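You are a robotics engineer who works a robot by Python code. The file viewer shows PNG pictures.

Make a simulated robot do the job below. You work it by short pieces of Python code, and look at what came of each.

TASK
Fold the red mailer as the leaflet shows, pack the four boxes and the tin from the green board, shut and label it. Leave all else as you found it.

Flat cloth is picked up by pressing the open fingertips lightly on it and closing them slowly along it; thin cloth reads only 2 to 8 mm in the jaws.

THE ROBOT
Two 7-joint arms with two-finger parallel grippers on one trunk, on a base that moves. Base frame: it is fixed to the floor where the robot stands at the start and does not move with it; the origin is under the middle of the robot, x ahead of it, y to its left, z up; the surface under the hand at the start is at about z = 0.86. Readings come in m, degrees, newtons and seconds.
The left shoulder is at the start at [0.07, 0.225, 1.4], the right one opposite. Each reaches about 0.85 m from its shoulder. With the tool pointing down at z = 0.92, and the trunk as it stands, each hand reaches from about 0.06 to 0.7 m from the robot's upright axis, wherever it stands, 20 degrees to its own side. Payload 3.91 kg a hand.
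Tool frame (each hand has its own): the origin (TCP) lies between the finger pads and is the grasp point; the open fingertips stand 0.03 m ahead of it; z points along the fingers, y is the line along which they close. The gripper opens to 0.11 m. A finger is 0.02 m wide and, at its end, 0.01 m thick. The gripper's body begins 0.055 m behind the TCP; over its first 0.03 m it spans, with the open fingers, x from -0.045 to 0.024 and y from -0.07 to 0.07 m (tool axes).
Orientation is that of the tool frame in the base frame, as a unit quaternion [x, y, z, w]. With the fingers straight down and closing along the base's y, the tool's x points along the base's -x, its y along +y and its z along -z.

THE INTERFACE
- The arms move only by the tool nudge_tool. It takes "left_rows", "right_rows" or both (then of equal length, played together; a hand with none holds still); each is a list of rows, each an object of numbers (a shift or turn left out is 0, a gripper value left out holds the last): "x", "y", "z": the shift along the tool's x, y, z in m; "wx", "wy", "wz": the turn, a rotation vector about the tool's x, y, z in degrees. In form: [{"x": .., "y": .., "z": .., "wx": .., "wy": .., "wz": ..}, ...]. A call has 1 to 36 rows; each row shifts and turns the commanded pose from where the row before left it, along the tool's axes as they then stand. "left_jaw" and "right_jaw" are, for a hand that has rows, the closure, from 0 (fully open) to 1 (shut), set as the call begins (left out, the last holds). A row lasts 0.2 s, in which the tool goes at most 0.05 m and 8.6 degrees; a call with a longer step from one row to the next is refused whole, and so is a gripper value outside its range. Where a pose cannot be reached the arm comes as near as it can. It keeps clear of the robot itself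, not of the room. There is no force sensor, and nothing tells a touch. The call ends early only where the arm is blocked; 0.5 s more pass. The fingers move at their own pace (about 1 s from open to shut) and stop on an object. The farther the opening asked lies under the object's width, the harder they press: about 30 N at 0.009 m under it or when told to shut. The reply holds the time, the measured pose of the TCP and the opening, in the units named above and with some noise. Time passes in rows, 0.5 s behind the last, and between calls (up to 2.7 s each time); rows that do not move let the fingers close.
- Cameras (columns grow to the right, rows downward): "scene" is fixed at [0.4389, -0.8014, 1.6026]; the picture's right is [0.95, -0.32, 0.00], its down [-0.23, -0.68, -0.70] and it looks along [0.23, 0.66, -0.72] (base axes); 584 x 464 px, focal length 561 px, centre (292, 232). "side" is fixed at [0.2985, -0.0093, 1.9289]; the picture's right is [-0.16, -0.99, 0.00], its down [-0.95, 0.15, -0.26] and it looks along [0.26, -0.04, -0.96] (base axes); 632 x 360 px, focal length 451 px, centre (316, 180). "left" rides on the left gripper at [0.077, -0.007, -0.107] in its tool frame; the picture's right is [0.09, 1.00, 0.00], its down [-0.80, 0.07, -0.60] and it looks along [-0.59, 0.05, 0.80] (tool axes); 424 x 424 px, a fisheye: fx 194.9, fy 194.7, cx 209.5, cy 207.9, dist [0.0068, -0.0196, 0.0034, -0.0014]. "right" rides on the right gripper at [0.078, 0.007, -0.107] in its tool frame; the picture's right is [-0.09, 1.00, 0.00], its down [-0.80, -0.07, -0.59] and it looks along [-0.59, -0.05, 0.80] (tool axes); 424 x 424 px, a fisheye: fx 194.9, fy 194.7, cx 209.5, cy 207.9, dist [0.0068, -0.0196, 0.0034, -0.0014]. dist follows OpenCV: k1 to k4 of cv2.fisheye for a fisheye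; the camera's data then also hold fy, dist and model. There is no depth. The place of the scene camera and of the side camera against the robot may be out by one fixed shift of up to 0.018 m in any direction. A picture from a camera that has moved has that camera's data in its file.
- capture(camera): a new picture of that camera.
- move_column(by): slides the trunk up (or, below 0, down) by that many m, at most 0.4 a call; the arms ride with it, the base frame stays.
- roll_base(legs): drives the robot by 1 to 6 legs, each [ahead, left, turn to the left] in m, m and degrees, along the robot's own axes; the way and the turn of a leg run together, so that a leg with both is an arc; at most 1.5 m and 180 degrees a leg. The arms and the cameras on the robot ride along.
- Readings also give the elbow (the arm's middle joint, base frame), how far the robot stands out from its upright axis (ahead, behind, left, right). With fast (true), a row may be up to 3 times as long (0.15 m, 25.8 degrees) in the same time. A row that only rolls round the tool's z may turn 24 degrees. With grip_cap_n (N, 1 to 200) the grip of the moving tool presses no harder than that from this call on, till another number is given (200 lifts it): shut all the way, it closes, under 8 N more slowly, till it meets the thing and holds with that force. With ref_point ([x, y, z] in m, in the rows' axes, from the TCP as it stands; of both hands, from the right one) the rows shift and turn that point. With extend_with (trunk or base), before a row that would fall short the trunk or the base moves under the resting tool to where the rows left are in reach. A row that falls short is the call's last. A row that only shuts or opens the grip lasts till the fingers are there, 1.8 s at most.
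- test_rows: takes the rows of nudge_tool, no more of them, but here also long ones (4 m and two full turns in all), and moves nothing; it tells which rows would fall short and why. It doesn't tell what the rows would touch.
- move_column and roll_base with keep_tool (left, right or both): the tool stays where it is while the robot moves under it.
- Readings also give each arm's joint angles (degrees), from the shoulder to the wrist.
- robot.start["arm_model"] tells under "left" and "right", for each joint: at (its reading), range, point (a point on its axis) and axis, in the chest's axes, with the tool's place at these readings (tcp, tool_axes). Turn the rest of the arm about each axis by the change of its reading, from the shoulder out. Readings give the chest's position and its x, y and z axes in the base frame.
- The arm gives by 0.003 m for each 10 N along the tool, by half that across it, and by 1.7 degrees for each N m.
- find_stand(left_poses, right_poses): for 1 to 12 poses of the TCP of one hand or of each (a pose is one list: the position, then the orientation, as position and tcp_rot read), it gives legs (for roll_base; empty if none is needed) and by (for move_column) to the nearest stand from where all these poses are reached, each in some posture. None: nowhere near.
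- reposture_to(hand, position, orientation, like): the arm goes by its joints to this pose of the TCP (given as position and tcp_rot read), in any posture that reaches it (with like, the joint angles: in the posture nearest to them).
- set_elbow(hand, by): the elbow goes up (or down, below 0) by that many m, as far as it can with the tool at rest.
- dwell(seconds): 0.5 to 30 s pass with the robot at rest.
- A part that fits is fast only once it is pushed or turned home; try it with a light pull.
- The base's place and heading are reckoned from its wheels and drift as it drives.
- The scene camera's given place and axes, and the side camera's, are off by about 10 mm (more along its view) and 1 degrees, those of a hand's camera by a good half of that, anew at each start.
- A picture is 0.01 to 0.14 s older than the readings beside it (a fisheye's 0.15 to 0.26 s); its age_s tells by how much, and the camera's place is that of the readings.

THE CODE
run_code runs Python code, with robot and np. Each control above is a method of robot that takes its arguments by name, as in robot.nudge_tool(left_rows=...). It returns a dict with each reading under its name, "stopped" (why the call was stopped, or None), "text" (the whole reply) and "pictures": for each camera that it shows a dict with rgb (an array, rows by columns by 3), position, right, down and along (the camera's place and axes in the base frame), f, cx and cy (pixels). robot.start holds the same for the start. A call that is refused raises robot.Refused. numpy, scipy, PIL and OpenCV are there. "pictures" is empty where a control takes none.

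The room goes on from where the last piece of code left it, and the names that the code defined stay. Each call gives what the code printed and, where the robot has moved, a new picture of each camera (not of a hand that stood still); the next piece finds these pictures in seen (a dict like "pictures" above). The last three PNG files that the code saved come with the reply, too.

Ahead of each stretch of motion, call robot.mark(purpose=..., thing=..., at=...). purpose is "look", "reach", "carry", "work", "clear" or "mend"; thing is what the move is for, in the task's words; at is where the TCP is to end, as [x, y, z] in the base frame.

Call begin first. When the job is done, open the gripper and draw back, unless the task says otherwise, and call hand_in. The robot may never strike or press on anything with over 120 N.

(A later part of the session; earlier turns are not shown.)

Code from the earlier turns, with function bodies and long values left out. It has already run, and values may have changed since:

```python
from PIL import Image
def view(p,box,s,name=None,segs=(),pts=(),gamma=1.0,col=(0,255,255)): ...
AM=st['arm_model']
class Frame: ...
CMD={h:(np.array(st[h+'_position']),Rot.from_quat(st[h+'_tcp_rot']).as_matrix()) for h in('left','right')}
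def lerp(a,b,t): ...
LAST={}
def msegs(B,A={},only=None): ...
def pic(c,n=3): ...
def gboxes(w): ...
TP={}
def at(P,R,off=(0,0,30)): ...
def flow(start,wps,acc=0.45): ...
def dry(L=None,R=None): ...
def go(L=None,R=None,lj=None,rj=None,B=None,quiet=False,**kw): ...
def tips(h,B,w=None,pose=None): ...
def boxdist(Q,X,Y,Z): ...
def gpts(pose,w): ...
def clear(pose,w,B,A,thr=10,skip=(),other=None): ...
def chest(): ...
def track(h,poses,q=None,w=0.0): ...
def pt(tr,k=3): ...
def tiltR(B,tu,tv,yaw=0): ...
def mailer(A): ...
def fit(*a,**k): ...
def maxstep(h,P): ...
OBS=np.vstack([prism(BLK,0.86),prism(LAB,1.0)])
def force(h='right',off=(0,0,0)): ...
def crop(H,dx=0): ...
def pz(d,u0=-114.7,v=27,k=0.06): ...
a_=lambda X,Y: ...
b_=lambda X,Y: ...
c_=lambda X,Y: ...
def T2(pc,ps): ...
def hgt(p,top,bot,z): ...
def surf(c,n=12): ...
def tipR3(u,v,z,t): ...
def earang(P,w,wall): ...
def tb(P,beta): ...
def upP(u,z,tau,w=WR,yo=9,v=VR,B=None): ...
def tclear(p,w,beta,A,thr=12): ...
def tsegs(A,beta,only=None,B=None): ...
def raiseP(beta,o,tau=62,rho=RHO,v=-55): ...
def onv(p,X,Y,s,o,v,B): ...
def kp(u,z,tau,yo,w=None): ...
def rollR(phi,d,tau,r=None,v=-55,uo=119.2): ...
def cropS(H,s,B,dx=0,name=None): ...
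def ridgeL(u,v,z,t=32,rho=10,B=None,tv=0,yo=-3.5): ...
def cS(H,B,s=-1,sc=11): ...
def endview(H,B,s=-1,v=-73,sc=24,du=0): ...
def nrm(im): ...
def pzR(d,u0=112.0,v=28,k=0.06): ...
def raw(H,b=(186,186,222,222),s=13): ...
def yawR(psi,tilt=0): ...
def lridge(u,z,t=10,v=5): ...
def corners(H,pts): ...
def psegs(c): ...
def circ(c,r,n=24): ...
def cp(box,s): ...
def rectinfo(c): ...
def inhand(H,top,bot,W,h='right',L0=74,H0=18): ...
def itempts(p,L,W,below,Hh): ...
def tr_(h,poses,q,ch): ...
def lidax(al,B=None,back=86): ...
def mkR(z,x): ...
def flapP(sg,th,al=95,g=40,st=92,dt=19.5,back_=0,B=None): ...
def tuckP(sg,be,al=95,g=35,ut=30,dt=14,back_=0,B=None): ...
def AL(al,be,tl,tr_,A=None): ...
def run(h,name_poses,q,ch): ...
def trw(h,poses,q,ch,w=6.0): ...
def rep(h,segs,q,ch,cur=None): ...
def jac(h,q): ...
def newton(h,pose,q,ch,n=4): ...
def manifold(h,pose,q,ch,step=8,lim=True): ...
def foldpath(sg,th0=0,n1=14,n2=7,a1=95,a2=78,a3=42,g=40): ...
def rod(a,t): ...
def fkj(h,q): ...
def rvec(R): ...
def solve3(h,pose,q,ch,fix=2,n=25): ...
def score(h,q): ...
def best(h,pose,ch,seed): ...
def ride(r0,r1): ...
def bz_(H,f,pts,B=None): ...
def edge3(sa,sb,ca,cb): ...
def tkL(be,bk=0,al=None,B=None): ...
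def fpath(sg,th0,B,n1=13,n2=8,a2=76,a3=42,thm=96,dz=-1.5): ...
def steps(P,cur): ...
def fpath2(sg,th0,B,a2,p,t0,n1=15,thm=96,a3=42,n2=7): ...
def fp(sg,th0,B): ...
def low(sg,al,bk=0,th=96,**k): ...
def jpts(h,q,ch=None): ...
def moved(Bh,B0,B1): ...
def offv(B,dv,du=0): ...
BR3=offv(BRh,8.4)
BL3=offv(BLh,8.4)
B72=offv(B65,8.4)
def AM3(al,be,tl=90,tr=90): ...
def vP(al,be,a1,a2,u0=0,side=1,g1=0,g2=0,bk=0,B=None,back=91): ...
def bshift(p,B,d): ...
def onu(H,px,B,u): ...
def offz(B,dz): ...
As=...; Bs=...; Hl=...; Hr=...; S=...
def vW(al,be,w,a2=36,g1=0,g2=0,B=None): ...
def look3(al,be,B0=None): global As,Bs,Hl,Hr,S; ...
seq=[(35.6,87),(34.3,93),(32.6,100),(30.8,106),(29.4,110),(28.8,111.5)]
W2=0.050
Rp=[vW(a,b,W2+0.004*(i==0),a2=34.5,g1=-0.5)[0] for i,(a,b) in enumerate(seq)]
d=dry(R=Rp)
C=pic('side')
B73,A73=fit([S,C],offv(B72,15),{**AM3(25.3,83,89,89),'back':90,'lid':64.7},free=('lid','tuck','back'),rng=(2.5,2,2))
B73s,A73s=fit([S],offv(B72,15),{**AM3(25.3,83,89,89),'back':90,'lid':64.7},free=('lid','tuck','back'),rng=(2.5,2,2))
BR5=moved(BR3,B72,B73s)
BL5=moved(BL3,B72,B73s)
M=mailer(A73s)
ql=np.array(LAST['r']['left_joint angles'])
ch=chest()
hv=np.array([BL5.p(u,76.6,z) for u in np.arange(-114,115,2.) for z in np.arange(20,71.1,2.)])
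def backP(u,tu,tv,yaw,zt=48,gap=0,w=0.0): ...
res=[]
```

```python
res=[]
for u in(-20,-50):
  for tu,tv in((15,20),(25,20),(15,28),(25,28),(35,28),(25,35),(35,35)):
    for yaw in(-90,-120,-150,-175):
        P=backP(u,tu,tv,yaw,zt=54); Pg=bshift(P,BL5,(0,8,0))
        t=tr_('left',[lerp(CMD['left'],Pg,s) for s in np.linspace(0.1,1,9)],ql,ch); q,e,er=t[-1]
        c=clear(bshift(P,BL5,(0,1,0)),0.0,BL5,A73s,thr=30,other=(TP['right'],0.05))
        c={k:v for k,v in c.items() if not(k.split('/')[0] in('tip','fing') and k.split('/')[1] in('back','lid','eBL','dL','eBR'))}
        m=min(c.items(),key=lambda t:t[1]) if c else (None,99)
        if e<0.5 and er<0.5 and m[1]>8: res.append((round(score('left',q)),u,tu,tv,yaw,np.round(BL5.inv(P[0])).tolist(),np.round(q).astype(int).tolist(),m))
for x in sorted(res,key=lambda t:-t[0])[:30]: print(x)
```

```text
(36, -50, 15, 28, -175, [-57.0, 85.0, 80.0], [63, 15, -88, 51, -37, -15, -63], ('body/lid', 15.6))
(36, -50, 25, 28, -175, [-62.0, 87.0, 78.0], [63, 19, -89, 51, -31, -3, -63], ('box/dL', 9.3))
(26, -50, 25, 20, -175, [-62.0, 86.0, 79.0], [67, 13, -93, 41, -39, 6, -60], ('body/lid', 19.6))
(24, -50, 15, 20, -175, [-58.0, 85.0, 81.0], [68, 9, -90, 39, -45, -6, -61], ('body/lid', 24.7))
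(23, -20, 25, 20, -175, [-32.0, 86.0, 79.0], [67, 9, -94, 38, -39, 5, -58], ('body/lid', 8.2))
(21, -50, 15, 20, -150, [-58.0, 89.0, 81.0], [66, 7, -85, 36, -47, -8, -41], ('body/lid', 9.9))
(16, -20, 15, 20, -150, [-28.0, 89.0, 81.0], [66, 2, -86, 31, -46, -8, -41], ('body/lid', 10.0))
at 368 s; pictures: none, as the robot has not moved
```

```python
res=[]
for u in(-40,-60):
  for tu,tv in((15,20),(25,18),(25,23),(33,23),(25,28),(35,28),(42,28)):
    for yaw in(-20,-35,-50,-65):
        P=backP(u,tu,tv,yaw,zt=56); Pg=bshift(P,BL5,(0,7,0))
        t=tr_('left',[lerp(CMD['left'],Pg,s) for s in np.linspace(0.1,1,6)],ql,ch); q,e,er=t[-1]
        c=clear(bshift(P,BL5,(0,1,0)),0.0,BL5,A73s,thr=30,other=(TP['right'],0.05))
        c={k:v for k,v in c.items() if not(k.split('/')[0] in('tip','fing') and k.split('/')[1] in('back','lid','eBL','dL','eBR'))}
        m=min(c.items(),key=lambda t:t[1]) if c else (None,99)
        if e<0.5 and er<0.5 and m[1]>7: res.append((round(score('left',q)),u,tu,tv,yaw,np.round(BL5.inv(P[0])).tolist(),np.round(q).astype(int).tolist(),m))
for x in sorted(res,key=lambda t:-t[0])[:30]: print(x)
```

```text
(35, -60, 25, 28, -35, [-72.0, 88.0, 80.0], [53, 18, -67, 50, -38, -12, 60], ('body/lid', 13.7))
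(32, -60, 35, 28, -20, [-77.0, 86.0, 77.0], [52, 20, -67, 47, -36, 2, 74], ('cam/dL', 14.9))
(31, -60, 35, 28, -35, [-77.0, 89.0, 77.0], [54, 19, -69, 46, -35, 3, 60], ('body/lid', 12.9))
(30, -40, 35, 28, -35, [-57.0, 89.0, 77.0], [54, 17, -70, 45, -34, 2, 61], ('cam/dL', 10.0))
(28, -60, 25, 23, -35, [-72.0, 88.0, 81.0], [57, 15, -69, 43, -44, -8, 62], ('body/lid', 21.3))
(27, -40, 25, 23, -35, [-52.0, 88.0, 81.0], [58, 13, -69, 42, -43, -9, 62], ('cam/dL', 7.3))
(27, -60, 25, 23, -50, [-72.0, 90.0, 81.0], [58, 15, -70, 42, -43, -7, 48], ('body/lid', 11.1))
(26, -40, 25, 23, -50, [-52.0, 90.0, 81.0], [58, 13, -71, 41, -43, -8, 49], ('body/lid', 11.3))
(26, -60, 33, 23, -20, [-76.0, 85.0, 79.0], [56, 17, -67, 41, -43, 1, 75], ('cam/lid', 17.2))
(26, -60, 42, 28, -20, [-79.0, 87.0, 75.0], [52, 19, -66, 41, -36, 12, 72], ('fing/rL', 11.2))
(25, -60, 33, 23, -35, [-76.0, 89.0, 79.0], [57, 16, -70, 40, -42, 3, 61], ('body/lid', 21.0))
(25, -60, 42, 28, -35, [-79.0, 91.0, 75.0], [53, 18, -69, 40, -34, 14, 59], ('body/lid', 11.3))
(24, -40, 33, 23, -35, [-56.0, 89.0, 79.0], [57, 14, -70, 39, -41, 2, 62], ('cam/lid', 13.4))
(24, -40, 42, 28, -35, [-59.0, 91.0, 75.0], [54, 16, -70, 39, -33, 12, 60], ('body/lid', 11.2))
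(24, -60, 15, 20, -35, [-68.0, 85.0, 83.0], [59, 10, -67, 39, -50, -20, 61], ('cam/dL', 20.6))
(24, -60, 15, 20, -50, [-68.0, 86.0, 83.0], [60, 10, -68, 39, -50, -19, 47], ('body/lid', 15.6))
(24, -60, 33, 23, -50, [-76.0, 91.0, 79.0], [58, 16, -72, 39, -41, 5, 48], ('body/lid', 9.5))
(23, -40, 33, 23, -50, [-56.0, 91.0, 79.0], [58, 14, -72, 38, -41, 3, 48], ('body/lid', 10.0))
(22, -40, 15, 20, -50, [-48.0, 86.0, 83.0], [60, 7, -67, 37, -49, -21, 46], ('body/lid', 15.4))
(22, -60, 15, 20, -65, [-68.0, 90.0, 83.0], [61, 9, -71, 37, -49, -17, 33], ('body/lid', 11.3))
(20, -60, 25, 18, -20, [-72.0, 85.0, 82.0], [61, 11, -71, 35, -49, -4, 77], ('cam/lid', 12.9))
(19, -40, 15, 20, -65, [-48.0, 90.0, 83.0], [62, 6, -71, 34, -49, -17, 34], ('body/lid', 11.5))
(19, -60, 25, 18, -35, [-72.0, 87.0, 82.0], [61, 11, -71, 34, -50, -4, 62], ('fing/rL', 27.3))
(18, -40, 25, 18, -35, [-52.0, 87.0, 82.0], [62, 8, -72, 33, -49, -4, 63], ('cam/dL', 14.6))
(17, -60, 25, 18, -50, [-72.0, 89.0, 82.0], [62, 10, -72, 32, -49, -2, 47], ('body/lid', 19.1))
(17, -60, 25, 18, -65, [-72.0, 90.0, 82.0], [63, 10, -76, 32, -48, 0, 35], ('body/lid', 11.4))
(16, -40, 25, 18, -50, [-52.0, 89.0, 82.0], [63, 8, -74, 31, -48, -2, 49], ('body/lid', 19.1))
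(15, -40, 25, 18, -65, [-52.0, 90.0, 82.0], [63, 7, -75, 30, -48, -1, 35], ('body/lid', 11.8))
at 368 s; pictures: none, as the robot has not moved
```

```python
PB=backP(-42,33,23,-35,zt=55); Pg=bshift(PB,BL5,(0,7,-2))
W1=bshift(Pg,BL5,(-45,4,62))
Lp=flow(CMD['left'],[(W1,0.2,0.05),(Pg,0.09)])
bad=False
for i,p in enumerate(Lp):
    c=clear(p,0.0 if i>3 else 0.03,BL5,A73s,thr=16,other=(TP['right'],0.05))
    if c: print(i,c); bad|=min(c.values())<4
print(len(Lp),maxstep('left',Lp)); t=track('left',Lp); pt(t,3); print(np.round(jpts('left',t[-1][0])[[3,5]],3).tolist(),np.round(jpts('right',LAST['r']['right_joint angles'])[[3,5]],3).tolist())
d=dry(L=Lp+[bshift(Pg,BL5,(0,-22,0))]); print(d)
if not bad and d.startswith('every'):
    robot.mark(purpose='reach',thing='red mailer back wall',at=[float(x) for x in Pg[0]])
    r=go(L=Lp,lj=1.0,B=BL5)
    S=pic('scene');Hl=pic('left');C=pic('side')
    tp=[BL5.p(*t) for t in tips('left',BL5)]
    print(np.round(tips('left',BL5),1).tolist())
    view(S,(90,30,260,210),6,'b.png',msegs(B73s,A73s,only=('lid','tuck','front','oR')),pts=[t+(B73s.o-BL5.o) for t in tp],gamma=0.6)
    view(Hl,(60,20,360,300),3.5,'a.png',msegs(BL5,A73s,only=('lid','tuck','back','rL','oL')),pts=tp,gamma=0.6)
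    view(C,(130,130,310,290),6,'c.png',msegs(B73s,A73s,only=('lid','tuck')),pts=[t+(B73s.o-BL5.o) for t in tp],gamma=0.6)
```

```text
12 {'tip/back': 15.1, 'fing/back': 13.4, 'tip/lid': 15.1, 'fing/lid': 13.5}
13 {'fing/back': 7.7, 'tip/back': 12.4, 'fing/lid': 7.6, 'tip/lid': 12.9, 'cam/lid': 15.3, 'cam/dL': 15.2}
14 (np.float64(0.039), np.float64(5.3))
   [3, 96, -51, 129, 19, -32, 82] 0.0 0.0
   [19, 72, -46, 115, -17, -27, 81] 0.0 0.0
   [38, 48, -51, 91, -39, -18, 74] 0.0 0.0
   [55, 25, -61, 54, -48, -4, 63] 0.0 0.0
   [56, 15, -65, 40, -44, 0, 58] 0.0 0.0
   [56, 13, -65, 37, -43, 0, 57] 0.0 0.0
[[0.263, 0.426, 1.234], [0.545, 0.3, 1.08]] [[0.305, -0.109, 1.388], [0.403, 0.134, 1.19]]
every row is in reach
left pos [0.6104 0.2036 0.9384] ('box', [-56.7, 96.0, 77.4]) err [ 1.2 -1.   1.5] rot [0.  0.1 0. ] w 0.0001 q [52.0, 15.1, -57.2, 42.6, -44.8, -6.4, 53.7]
right pos [0.4528 0.1347 1.0024] ('box', [15.7, -60.0, 141.4]) err [-1.5 -1.2  1.6] rot [-0.1  0.1  0. ] w 0.0505 q [91.6, 10.0, -117.0, 85.6, -60.4, -9.7, 77.5]
t 371.7 chest [-0.0508, 0.1582, 1.392] base [-0.0637, 0.155, -0.5]
[[-30.2, 108.4, 62.5], [-38.0, 94.6, 50.4], [-36.9, 114.0, 60.5], [-44.8, 100.2, 48.4], [-37.0, 114.1, 60.5], [-44.8, 100.2, 48.4], [-43.8, 119.7, 58.5], [-51.6, 105.8, 46.4]]
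at 372 s; pictures: scene, left, side, b.png, a.png, c.png
```

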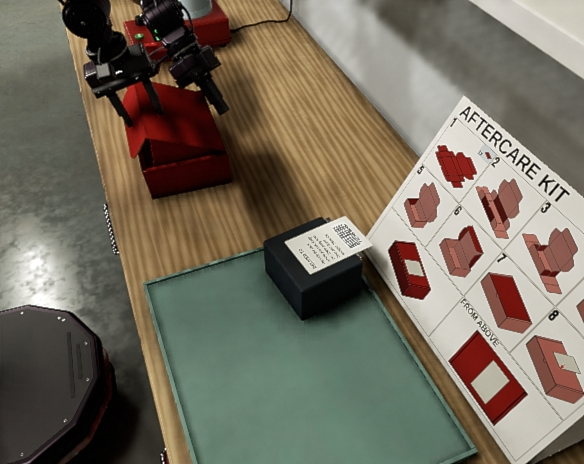

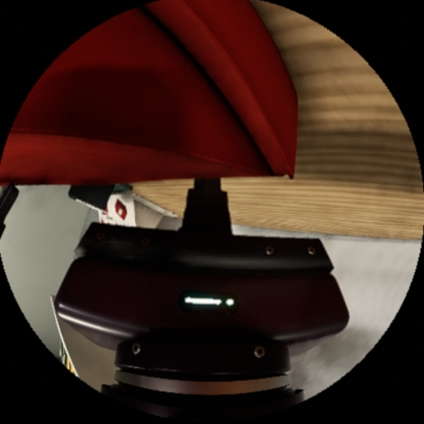

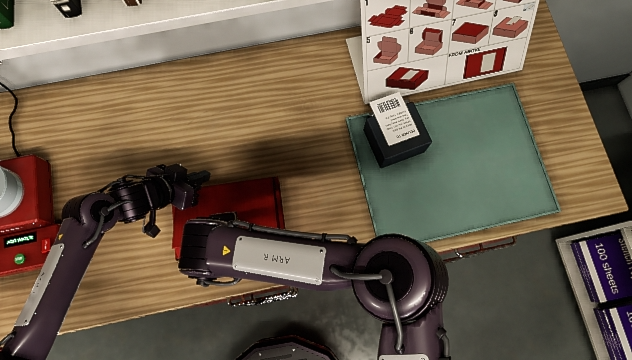

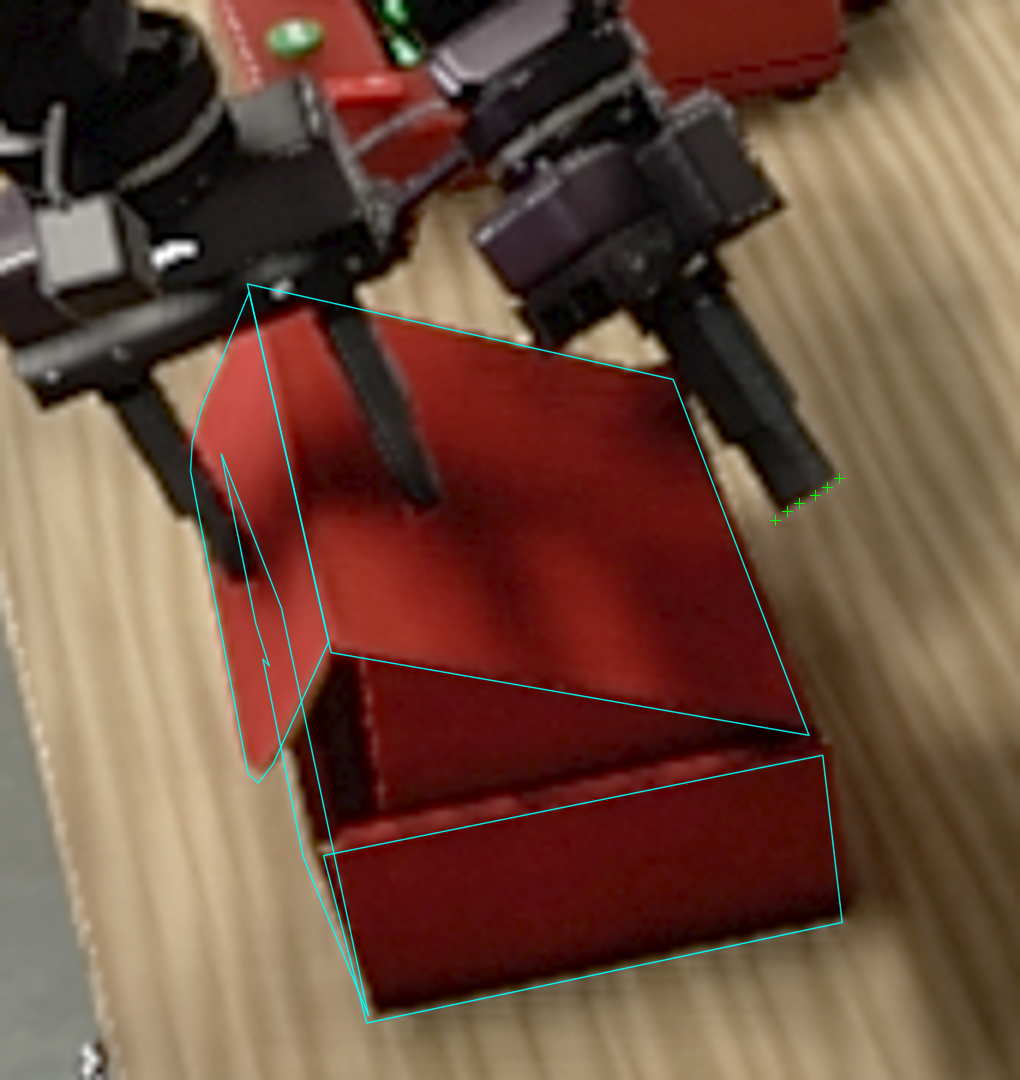

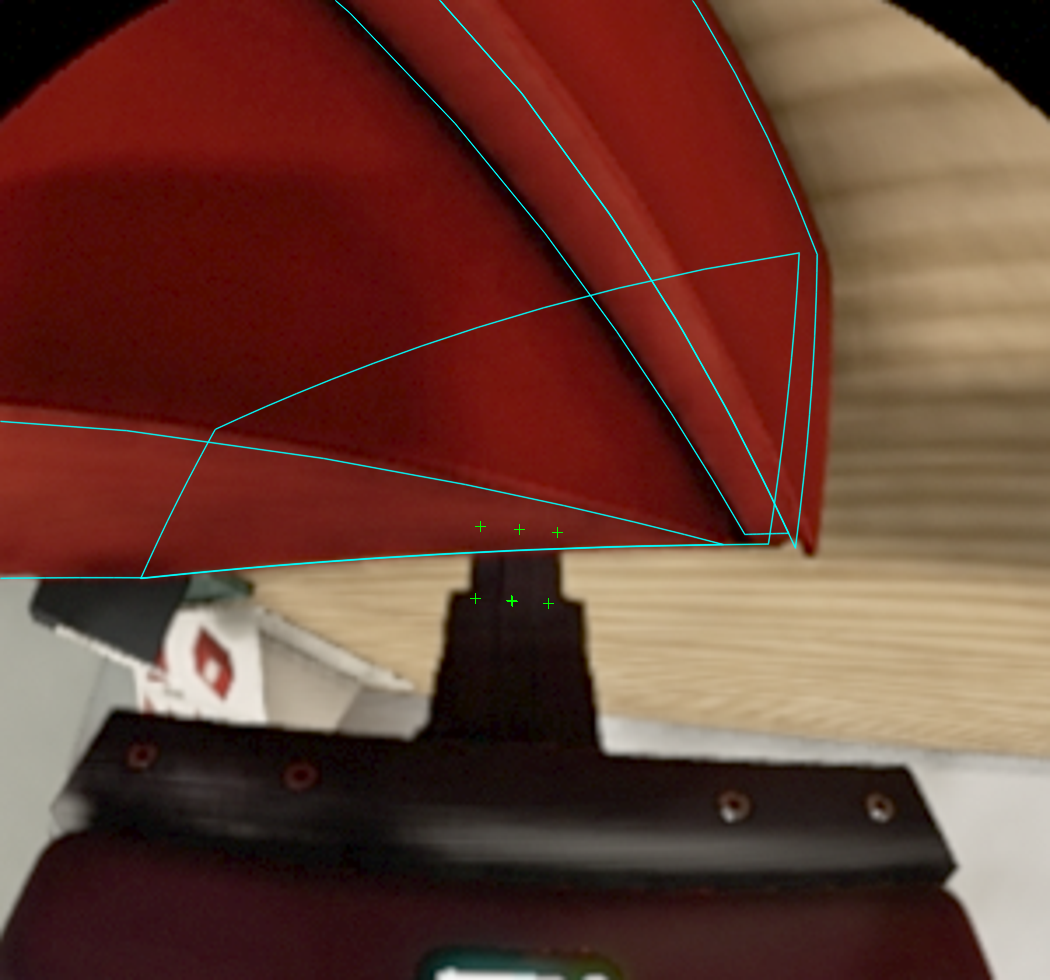

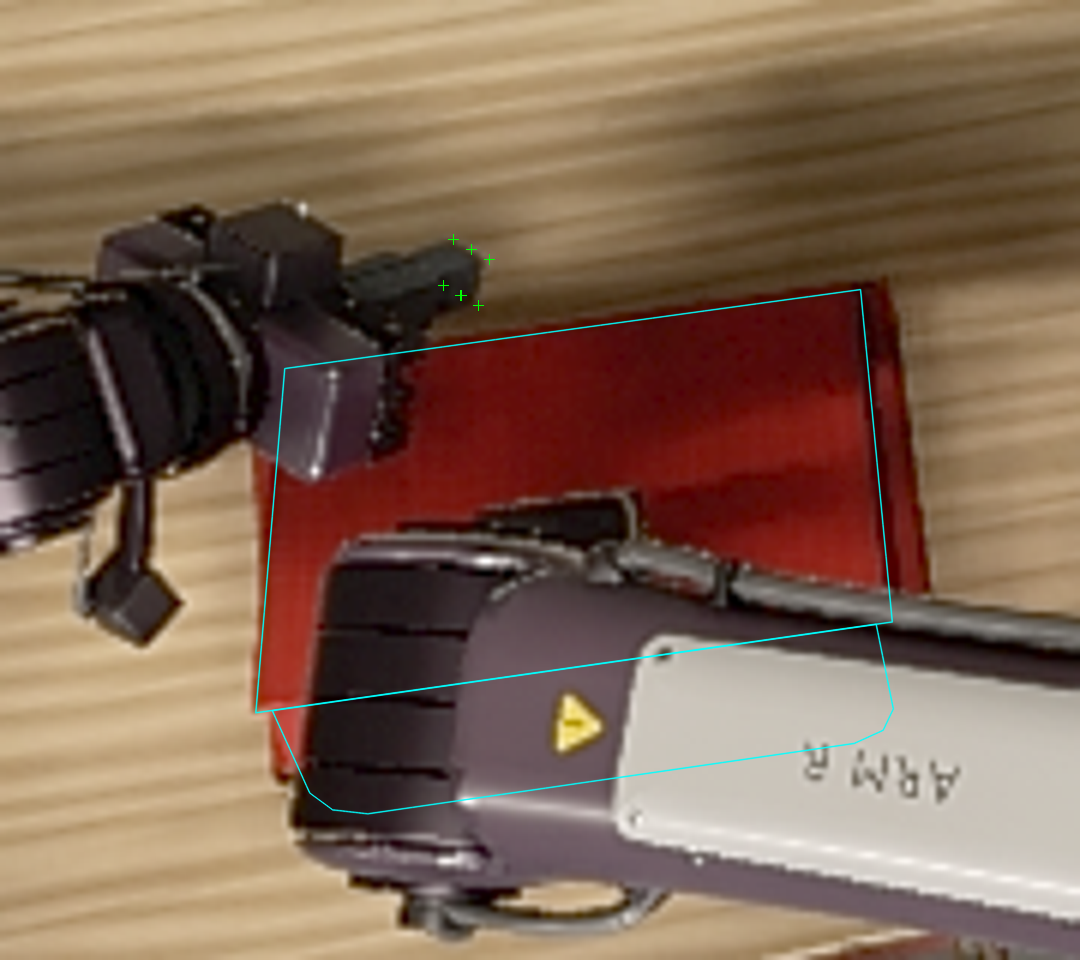

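```python
P0=CMD['left']
Lp=[bshift(P0,BL5,d) for d in((0,-2.5,-2),(0,-5.5,-3),(0,-8.5,-3),(0,-11.5,-3),(0,-14.5,-3),(0,-17,-3))]
print(dry(L=Lp))
robot.mark(purpose='work',thing='red mailer tuck',at=[float(x) for x in Lp[-1][0]])
r=go(L=Lp,B=BL5)
def look4(al,be,B0,back=91):
    global S,Hr,Hl,C,Bs,As,BRn,BLn
    S=pic('scene');Hr=pic('right');Hl=pic('left');C=pic('side')
    Bs,As=fit([S],B0,{**AM3(al,be,89,89),'back':back,'lid':180-back-al},free=('lid','tuck','back'),rng=(3,2.5,2))
    BRn=moved(BR3,B72,Bs); BLn=moved(BL3,B72,Bs); M=mailer(As)
    print('box off',np.round(B72.inv(Bs.o),1),'alpha',round(180-As['back']-As['lid'],1),'K',np.round(M['lid'][2],1),'tuck tip',np.round(M['tuck'][4],1),'tips',np.round(tips('right',BRn),1)[[0,2,4,6]].tolist())
    Image.fromarray(np.hstack([view(S,(90,50,240,210),6,None,msegs(Bs,As,only=('lid','tuck','front','oR')),gamma=0.6),view(S,(90,50,240,210),6,None,gamma=0.6)])).save('b.png')
    Image.fromarray(np.hstack([view(Hr,(60,20,360,300),3,None,msegs(BRn,As,only=('lid','tuck','front','rR')),gamma=0.6),view(Hr,(60,20,360,300),3,None,gamma=0.6)])).save('a.png')
look4(26,104,offv(B73s,-11))
```

```text
every row is in reach
left pos [0.5987 0.2047 0.9374] ('box', [-57.6, 84.2, 76.4]) err [0.3 4.2 3.5] rot [ 0.5 -0.1  0.4] w 0.0001 q [49.0, 18.2, -56.3, 49.5, -44.0, -8.7, 55.2]
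right pos [0.4525 0.1328 1.0018] ('box', [17.6, -60.3, 140.8]) err [ 0.4 -1.5  1. ] rot [-0.4 -0.2  0.1] w 0.0507 q [91.6, 10.0, -117.1, 85.8, -60.6, -9.7, 77.5]
t 373.3 chest [-0.0508, 0.1579, 1.392] base [-0.0636, 0.155, -0.6]
fit [502.17 150.74   3.99] {'lid': np.float64(53.0), 'tuck': np.float64(92.0), 'back': np.float64(95.3)} n [219] med 1.09
box off [3.8 6.4 0. ] alpha 31.6 K [107.5 -58.1 147.4] tuck tip [ 86.  -88.7  93.5] tips [[5.5, -10.3, 119.4], [4.6, -19.1, 117.3], [-0.7, -68.2, 105.8], [-1.6, -76.9, 103.7]]
at 373 s; pictures: scene, left, side, b.png, a.png
```

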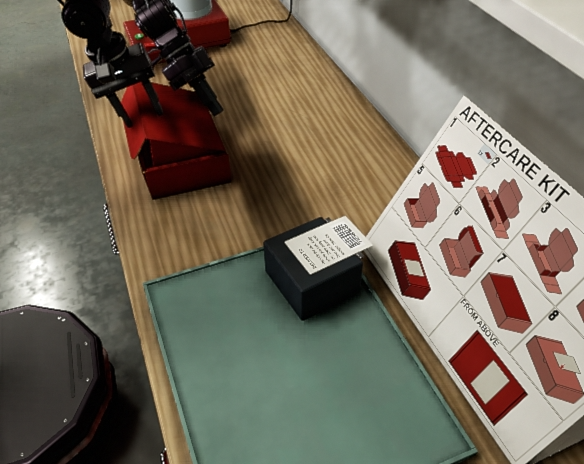

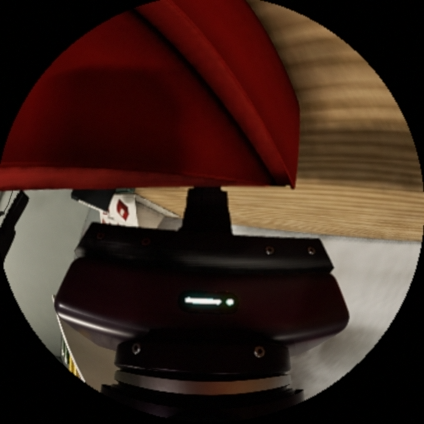

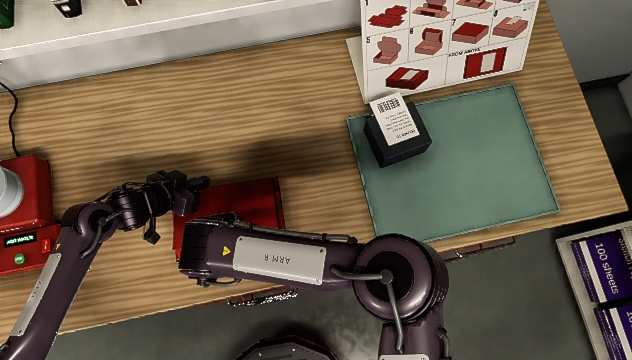

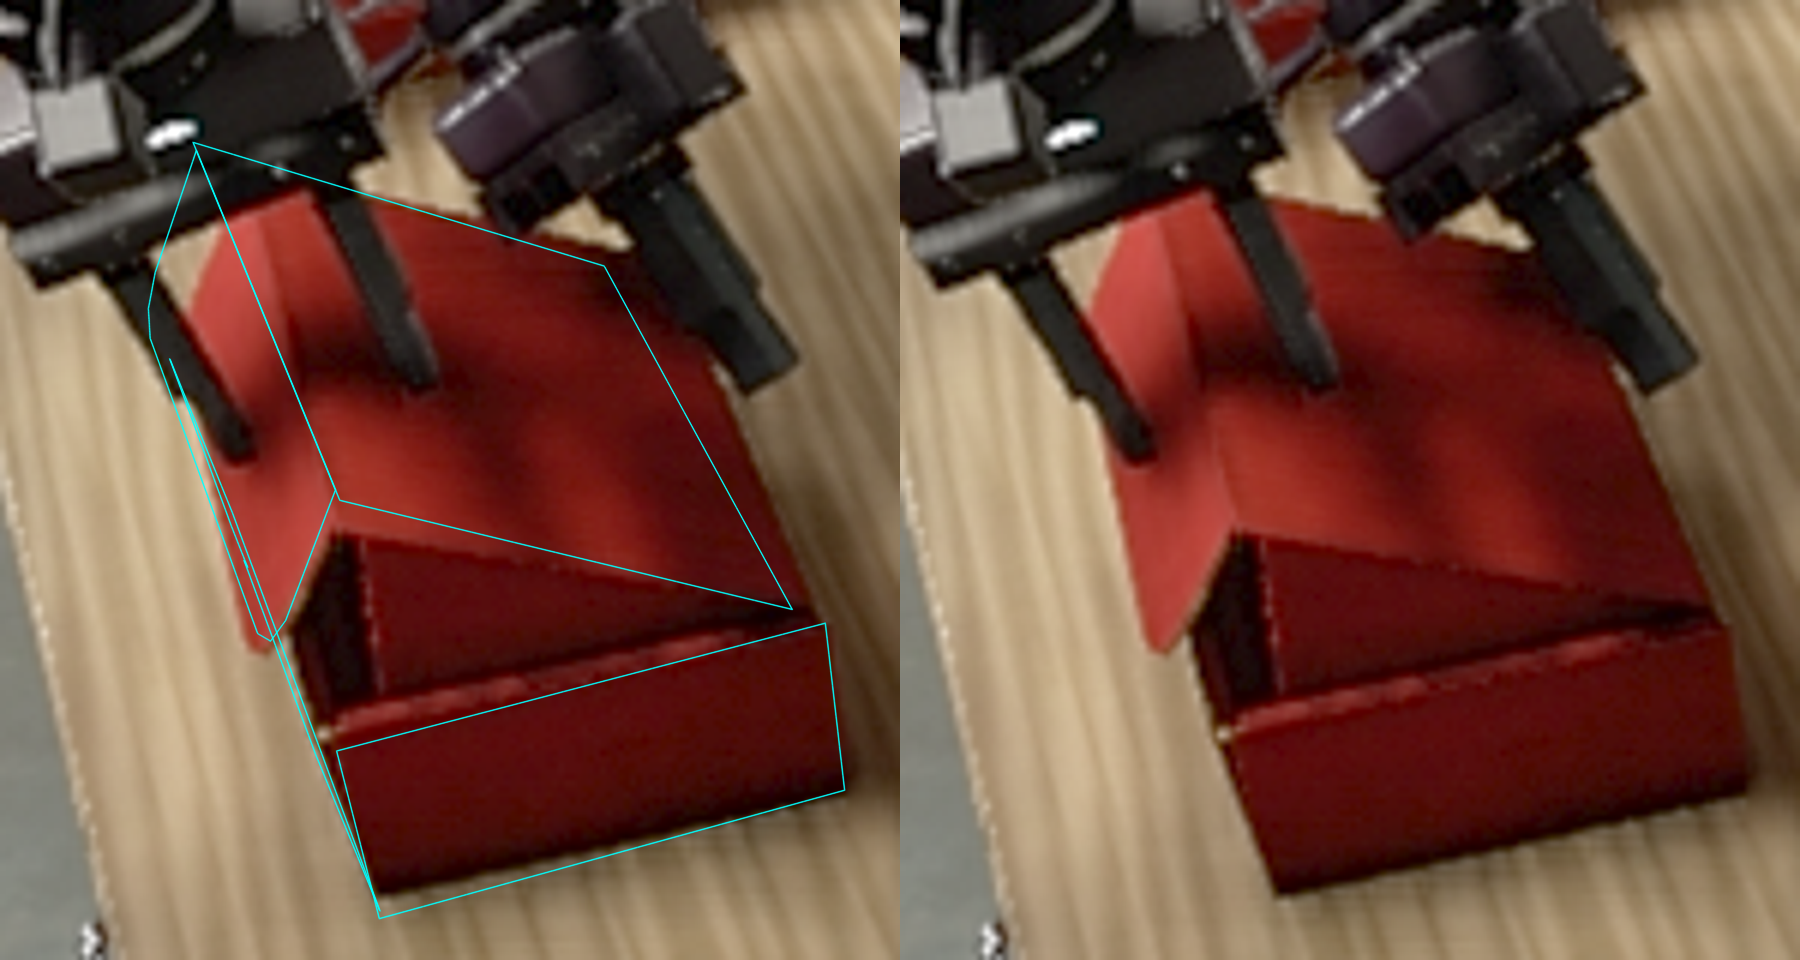

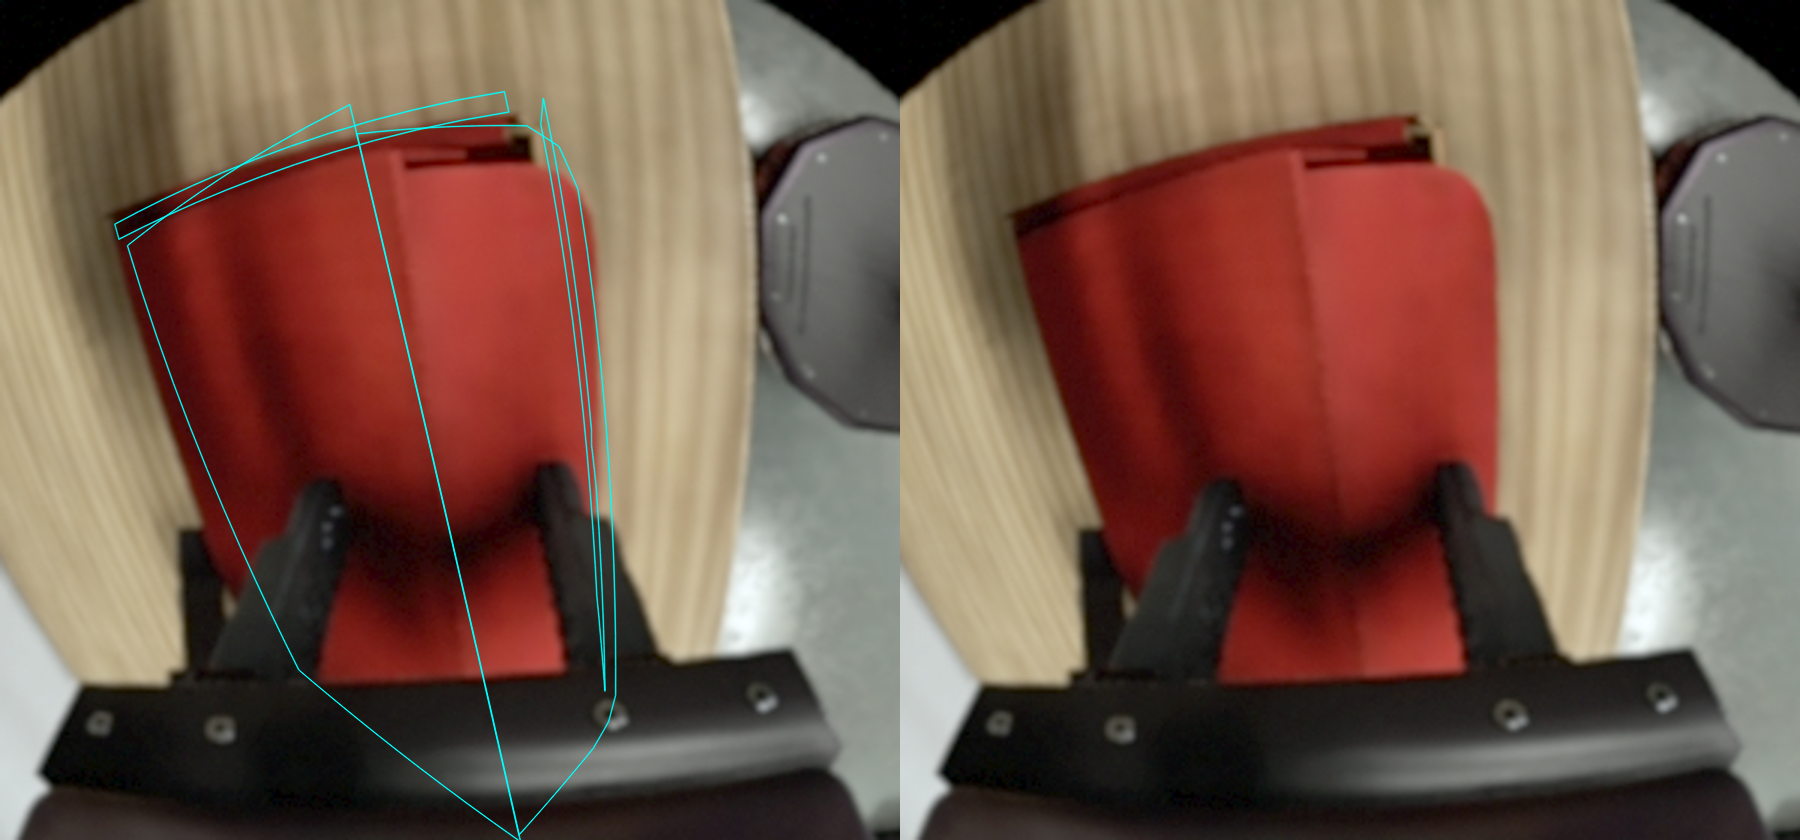

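```python
B74,A74=fit([S,C],B73s,A73s,free=('lid','tuck','back'),rng=(2.5,2,2))
B74s,A74s=fit([S],B73s,A73s,free=('lid','tuck','back'),rng=(2.5,2,2))
print(B73s.inv(B74.o),B73s.inv(B74s.o),B73s.ang)
BL6=moved(BL3,B72,B74s); BR6=moved(BR3,B72,B74s); dd=B73s.o-BL5.o
def gseg(pose,w,names=('tip','fing','carr','body','cam')):
    out=[]
    for n,X,Y,Z in gboxes(w):
        if n not in names: continue
        c=np.array([[x,y,z] for x in X for y in Y for z in Z]); c=pose[0]+c@pose[1].T/1000
        out+=[(c[i],c[j]) for i in range(8) for j in range(i) if bin(i^j).count('1')==1]
    return out
sg=[(a+dd,b+dd) for a,b in gseg(TP['left'],0)]
Image.fromarray(np.hstack([view(S,(150,50,240,140),10,None,sg+msegs(B74s,A74s,only=('lid',)),gamma=0.5),view(S,(150,50,240,140),10,None,gamma=0.5)])).save('b.png')
Image.fromarray(np.hstack([view(C,(130,155,230,255),9,None,sg+msegs(B74s,A74s,only=('lid','rL')),gamma=0.5),view(C,(130,155,230,255),9,None,gamma=0.5)])).save('c.png')
Image.fromarray(np.hstack([view(Hl,(150,130,310,250),6,None,gseg(TP['left'],0,('tip','fing'))+msegs(BL6,A74s,only=('lid','back','rL')),gamma=0.45),view(Hl,(150,130,310,250),6,None,gamma=0.45)])).save('a.png')
print(clear(TP['left'],0,BL6,A74s,thr=25,other=(TP['right'],0.05))); print(force('left',(1,-1,1.5)))
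```

```text
fit [511.51 152.45  -0.53] {'lid': np.float64(65.2), 'tuck': np.float64(81.0), 'back': np.float64(90.6)} n [254, 223] med 0.69
fit [ 5.1071e+02  1.5216e+02 -1.6000e-01] {'lid': np.float64(65.4), 'tuck': np.float64(81.2), 'back': np.float64(90.3)} n [254] med 0.34
[0.00133541 0.91851998 0.        ] [0.30254596 0.12437754 0.        ] -1.282480017589187
{'tip/back': 0.8, 'fing/back': -1.7, 'tip/lid': 2.3, 'fing/lid': -1.3, 'carr/lid': 22.4, 'body/lid': 16.6, 'cam/lid': 13.4, 'body/dL': 21.2, 'cam/dL': 13.2}
along 2 N, across by twist 12 N, across defl 3.8 mm
at 373 s; pictures: b.png, c.png, a.png
```

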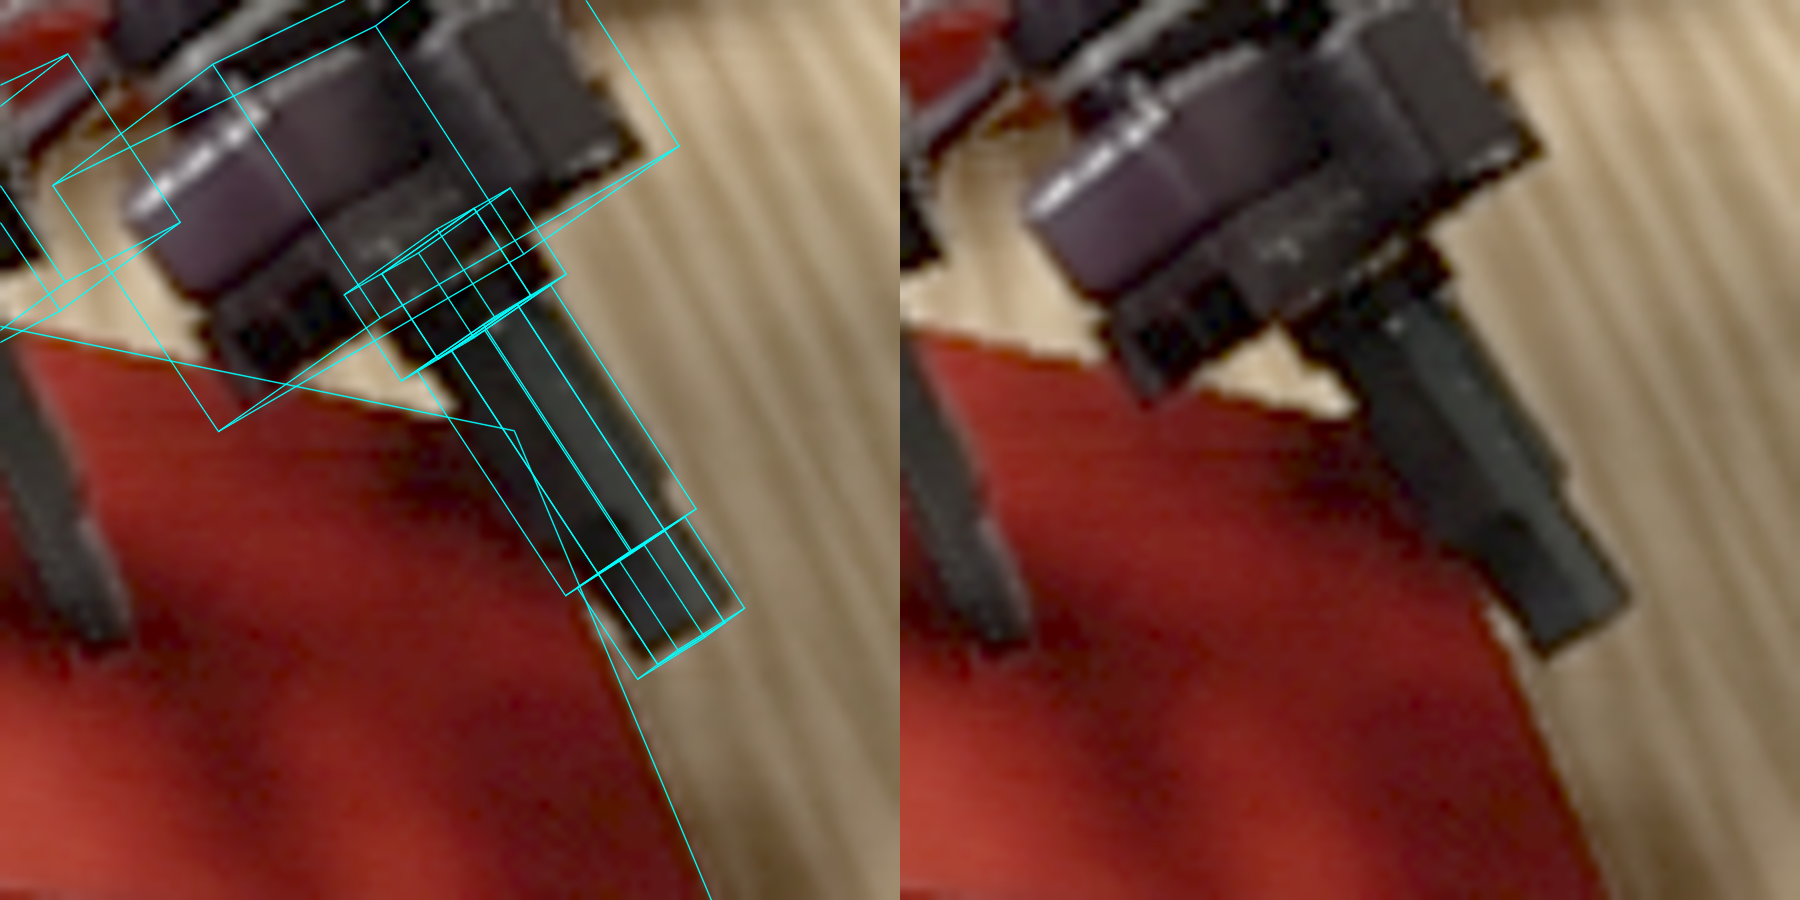

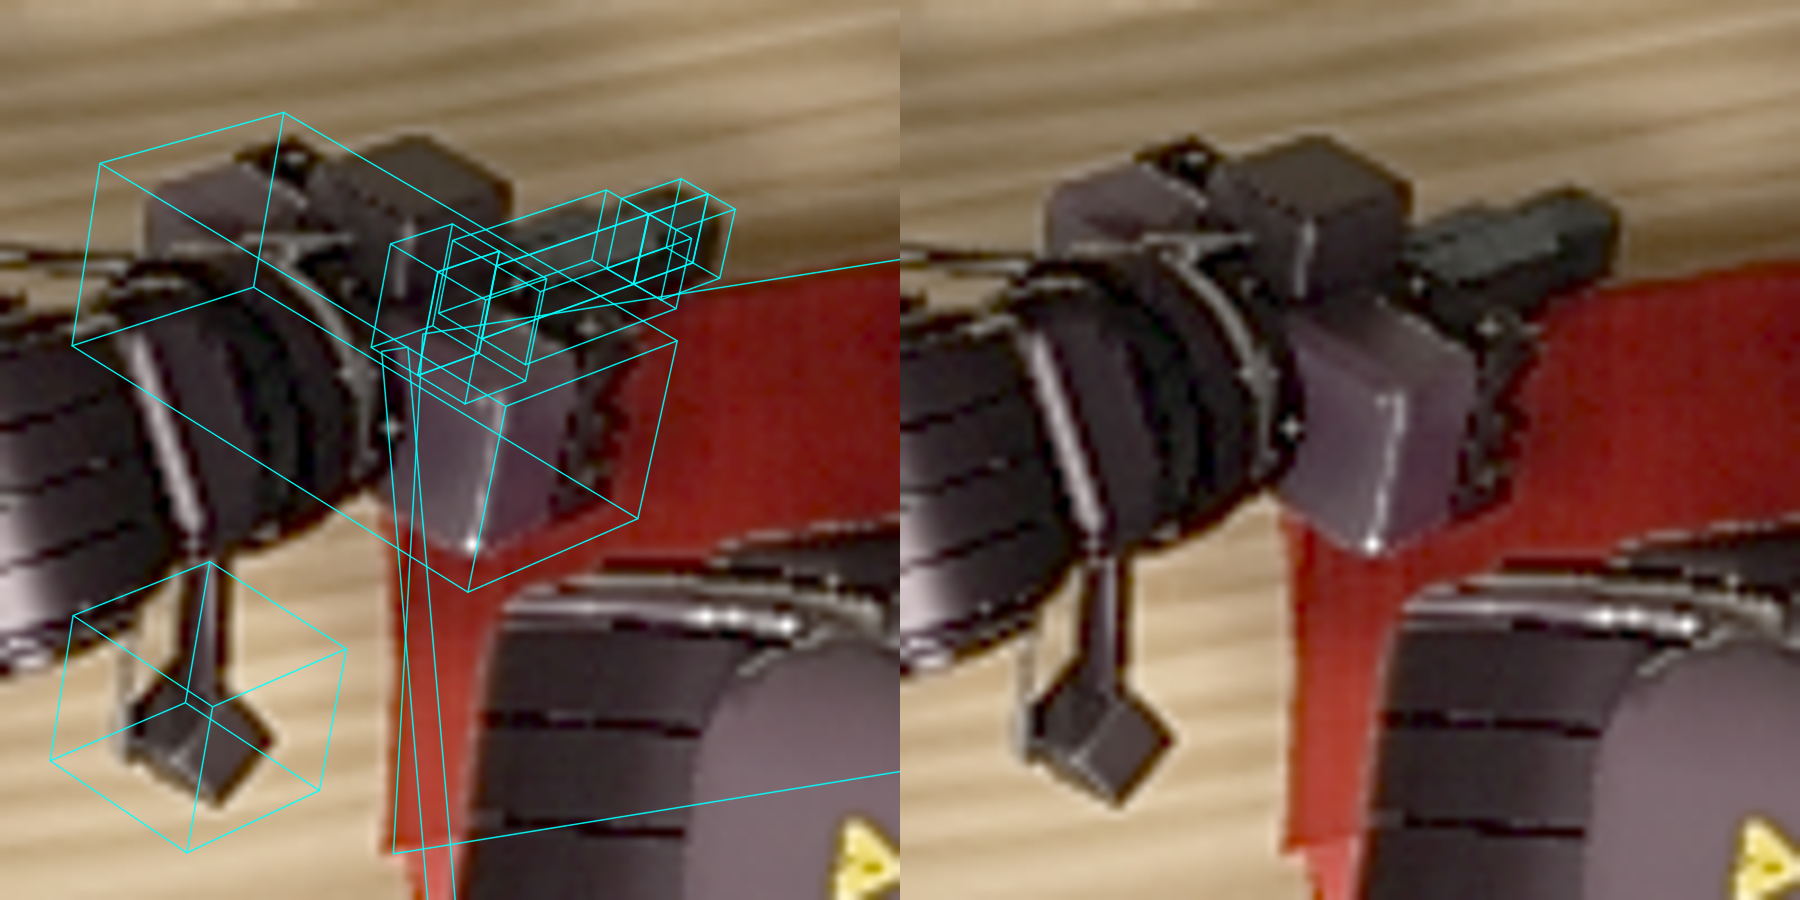

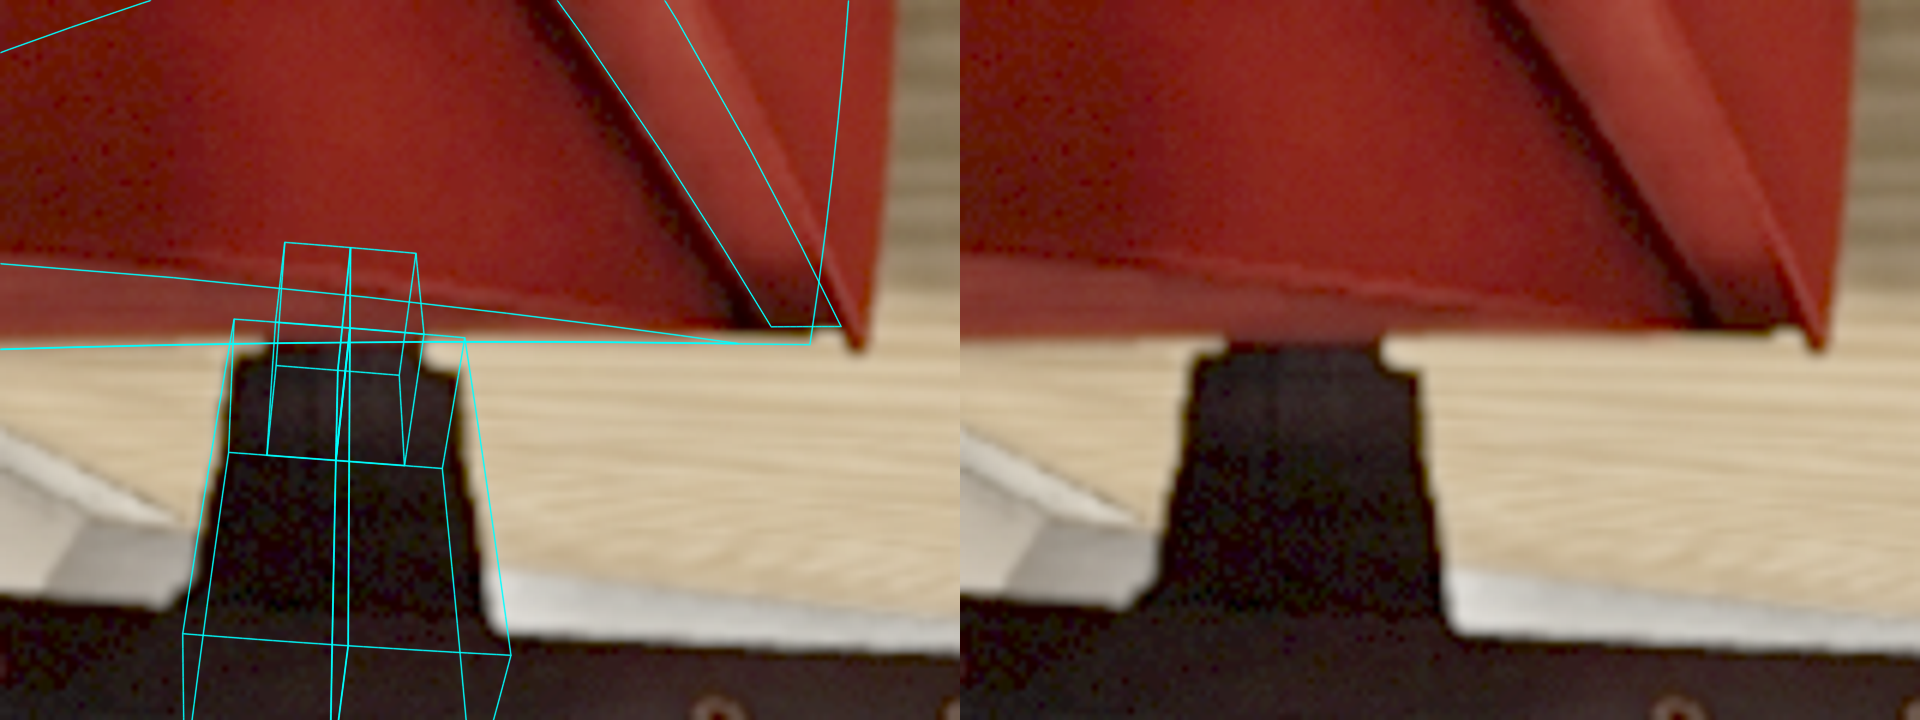

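```python
al0=180-A74s['back']-A74s['lid']; be0=A74s['tuck']
T=tips('right',BR6); M=mailer(A74s); K=M['lid'][2]; print(al0,be0,K,np.round(T[[2,4]],1))
a2n=np.sqrt(np.sum((T[4,1:]-K[1:])**2)-1.5**2); print('a2',a2n)
def ftip(p,w):   # inner edge of the front fingertip
    c=[p[0]+p[1]@np.array([0,s*w/2,0.03]) for s in(1,-1)]; return min(c,key=lambda q:q@BR6.v)
W2=0.0506
U0=float(BR6.inv(ftip(CMD['right'],W2))[0])
Pm,a1m=vW(al0,be0,W2,a2=a2n,g1=0.5,B=BR6); off=ftip(CMD['right'],W2)-ftip(Pm,W2); print('offset',np.round(off@BR6.M*1000,1),'a1',a1m,'tool now/model',[round(np.degrees(np.arctan2(-p[1][2,2],p[1][:,2]@BR6.v)),1) for p in(CMD['right'],Pm)])
BR7=Frame(BR6.o[0]+off[0],BR6.o[1]+off[1],BR6.ang,BR6.o[2]+off[2])
seq=[(24.8,84),(25.6,89),(26.4,95),(26.8,101),(26.6,106),(26.1,109.5),(25.9,110.5)]
Rp=[vW(a,b,W2,a2=a2n,g1=1.2,B=BR7)[0] for a,b in seq]
for p in Rp: print(np.round(BR6.inv(ftip(p,W2)),1),round(np.degrees(np.arctan2(-p[1][2,2],p[1][:,2]@BR6.v)),1),clear(TP['left'],0,BR6,A74s,thr=-5,other=(p,W2)))
Q=lambda p:min(boxdist((g-TP['left'][0])@TP['left'][1]*1000,X,Y,Z).min() for n_,g in gpts(p,W2) for n,X,Y,Z in gboxes(0))
print('hand-hand',[round(Q(p)) for p in [CMD['right']]+Rp],maxstep('right',Rp),dry(R=Rp))
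```

```text
24.270386797336116 81.24284047308804 [107.5        -61.11248209 130.65549442] [[  7.4 -27.2 117.3]
 [  5.7 -76.6 105.8]]
a2 29.231716726755437
offset [-0.   4.  -2.2] a1 34.318338304903484 tool now/model [np.float64(76.5), np.float64(77.0)]
[ 15.2 -73.6 105.4] 76.1 {}
[ 15.2 -70.9 106.1] 76.5 {}
[ 15.2 -67.6 106.8] 77.2 {}
[ 15.2 -64.5 106.7] 78.0 {}
[ 15.2 -62.2 105.5] 78.5 {}
[ 15.2 -60.8 103.9] 78.7 {}
[ 15.2 -60.4 103.3] 78.7 {}
hand-hand [63, 60, 59, 57, 56, 55, 54, 53] (np.float64(0.004), np.float64(2.1)) every row is in reach
at 373 s; pictures: scene, side
```

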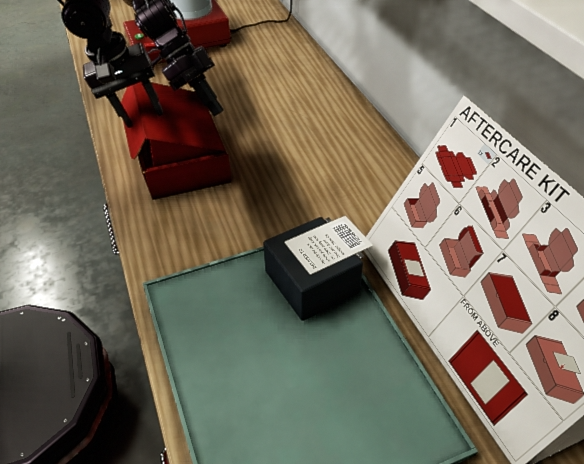

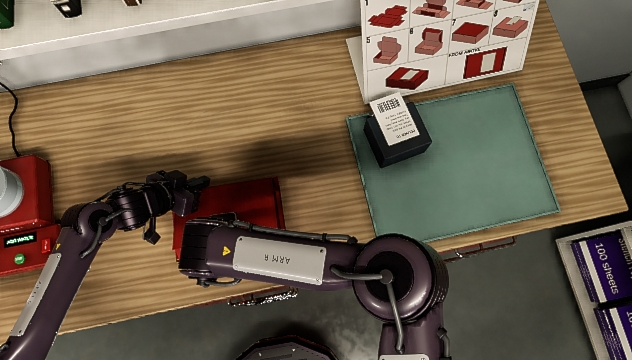

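```python
robot.mark(purpose='work',thing='red mailer tuck',at=[float(x) for x in Rp[-1][0]])
r=go(R=Rp,B=BR6)
look4(25.5,107,B74s,90.5)
```

```text
left pos [0.5982 0.2047 0.9374] ('box', [-56.2, 86.4, 76.4]) err [0.3 3.7 3.5] rot [ 0.4 -0.1  0.3] w 0.0001 q [49.0, 18.2, -56.3, 49.4, -44.1, -8.6, 55.2]
right pos [0.468  0.133  1.0013] ('box', [15.9, -43.5, 140.3]) err [ 0.8 -2.   2.6] rot [-0.5  0.   0.1] w 0.0509 q [91.1, 9.1, -117.0, 80.4, -60.0, -5.0, 71.8]
t 374.9 chest [-0.0522, 0.1582, 1.3907] base [-0.0637, 0.155, -0.5]
fit [508.41 152.14   1.05] {'lid': np.float64(64.9), 'tuck': np.float64(96.6), 'back': np.float64(89.4)} n [282] med 0.71
box off [ 2.2 12.6  0. ] alpha 25.7 K [107.5 -58.5 134. ] tuck tip [ 86.  -78.8  75.4] tips [[5.8, -1.9, 117.3], [5.6, -10.7, 115.6], [4.6, -60.7, 106.1], [4.4, -69.6, 104.4]]
at 375 s; pictures: scene, right, side, b.png, a.png
```

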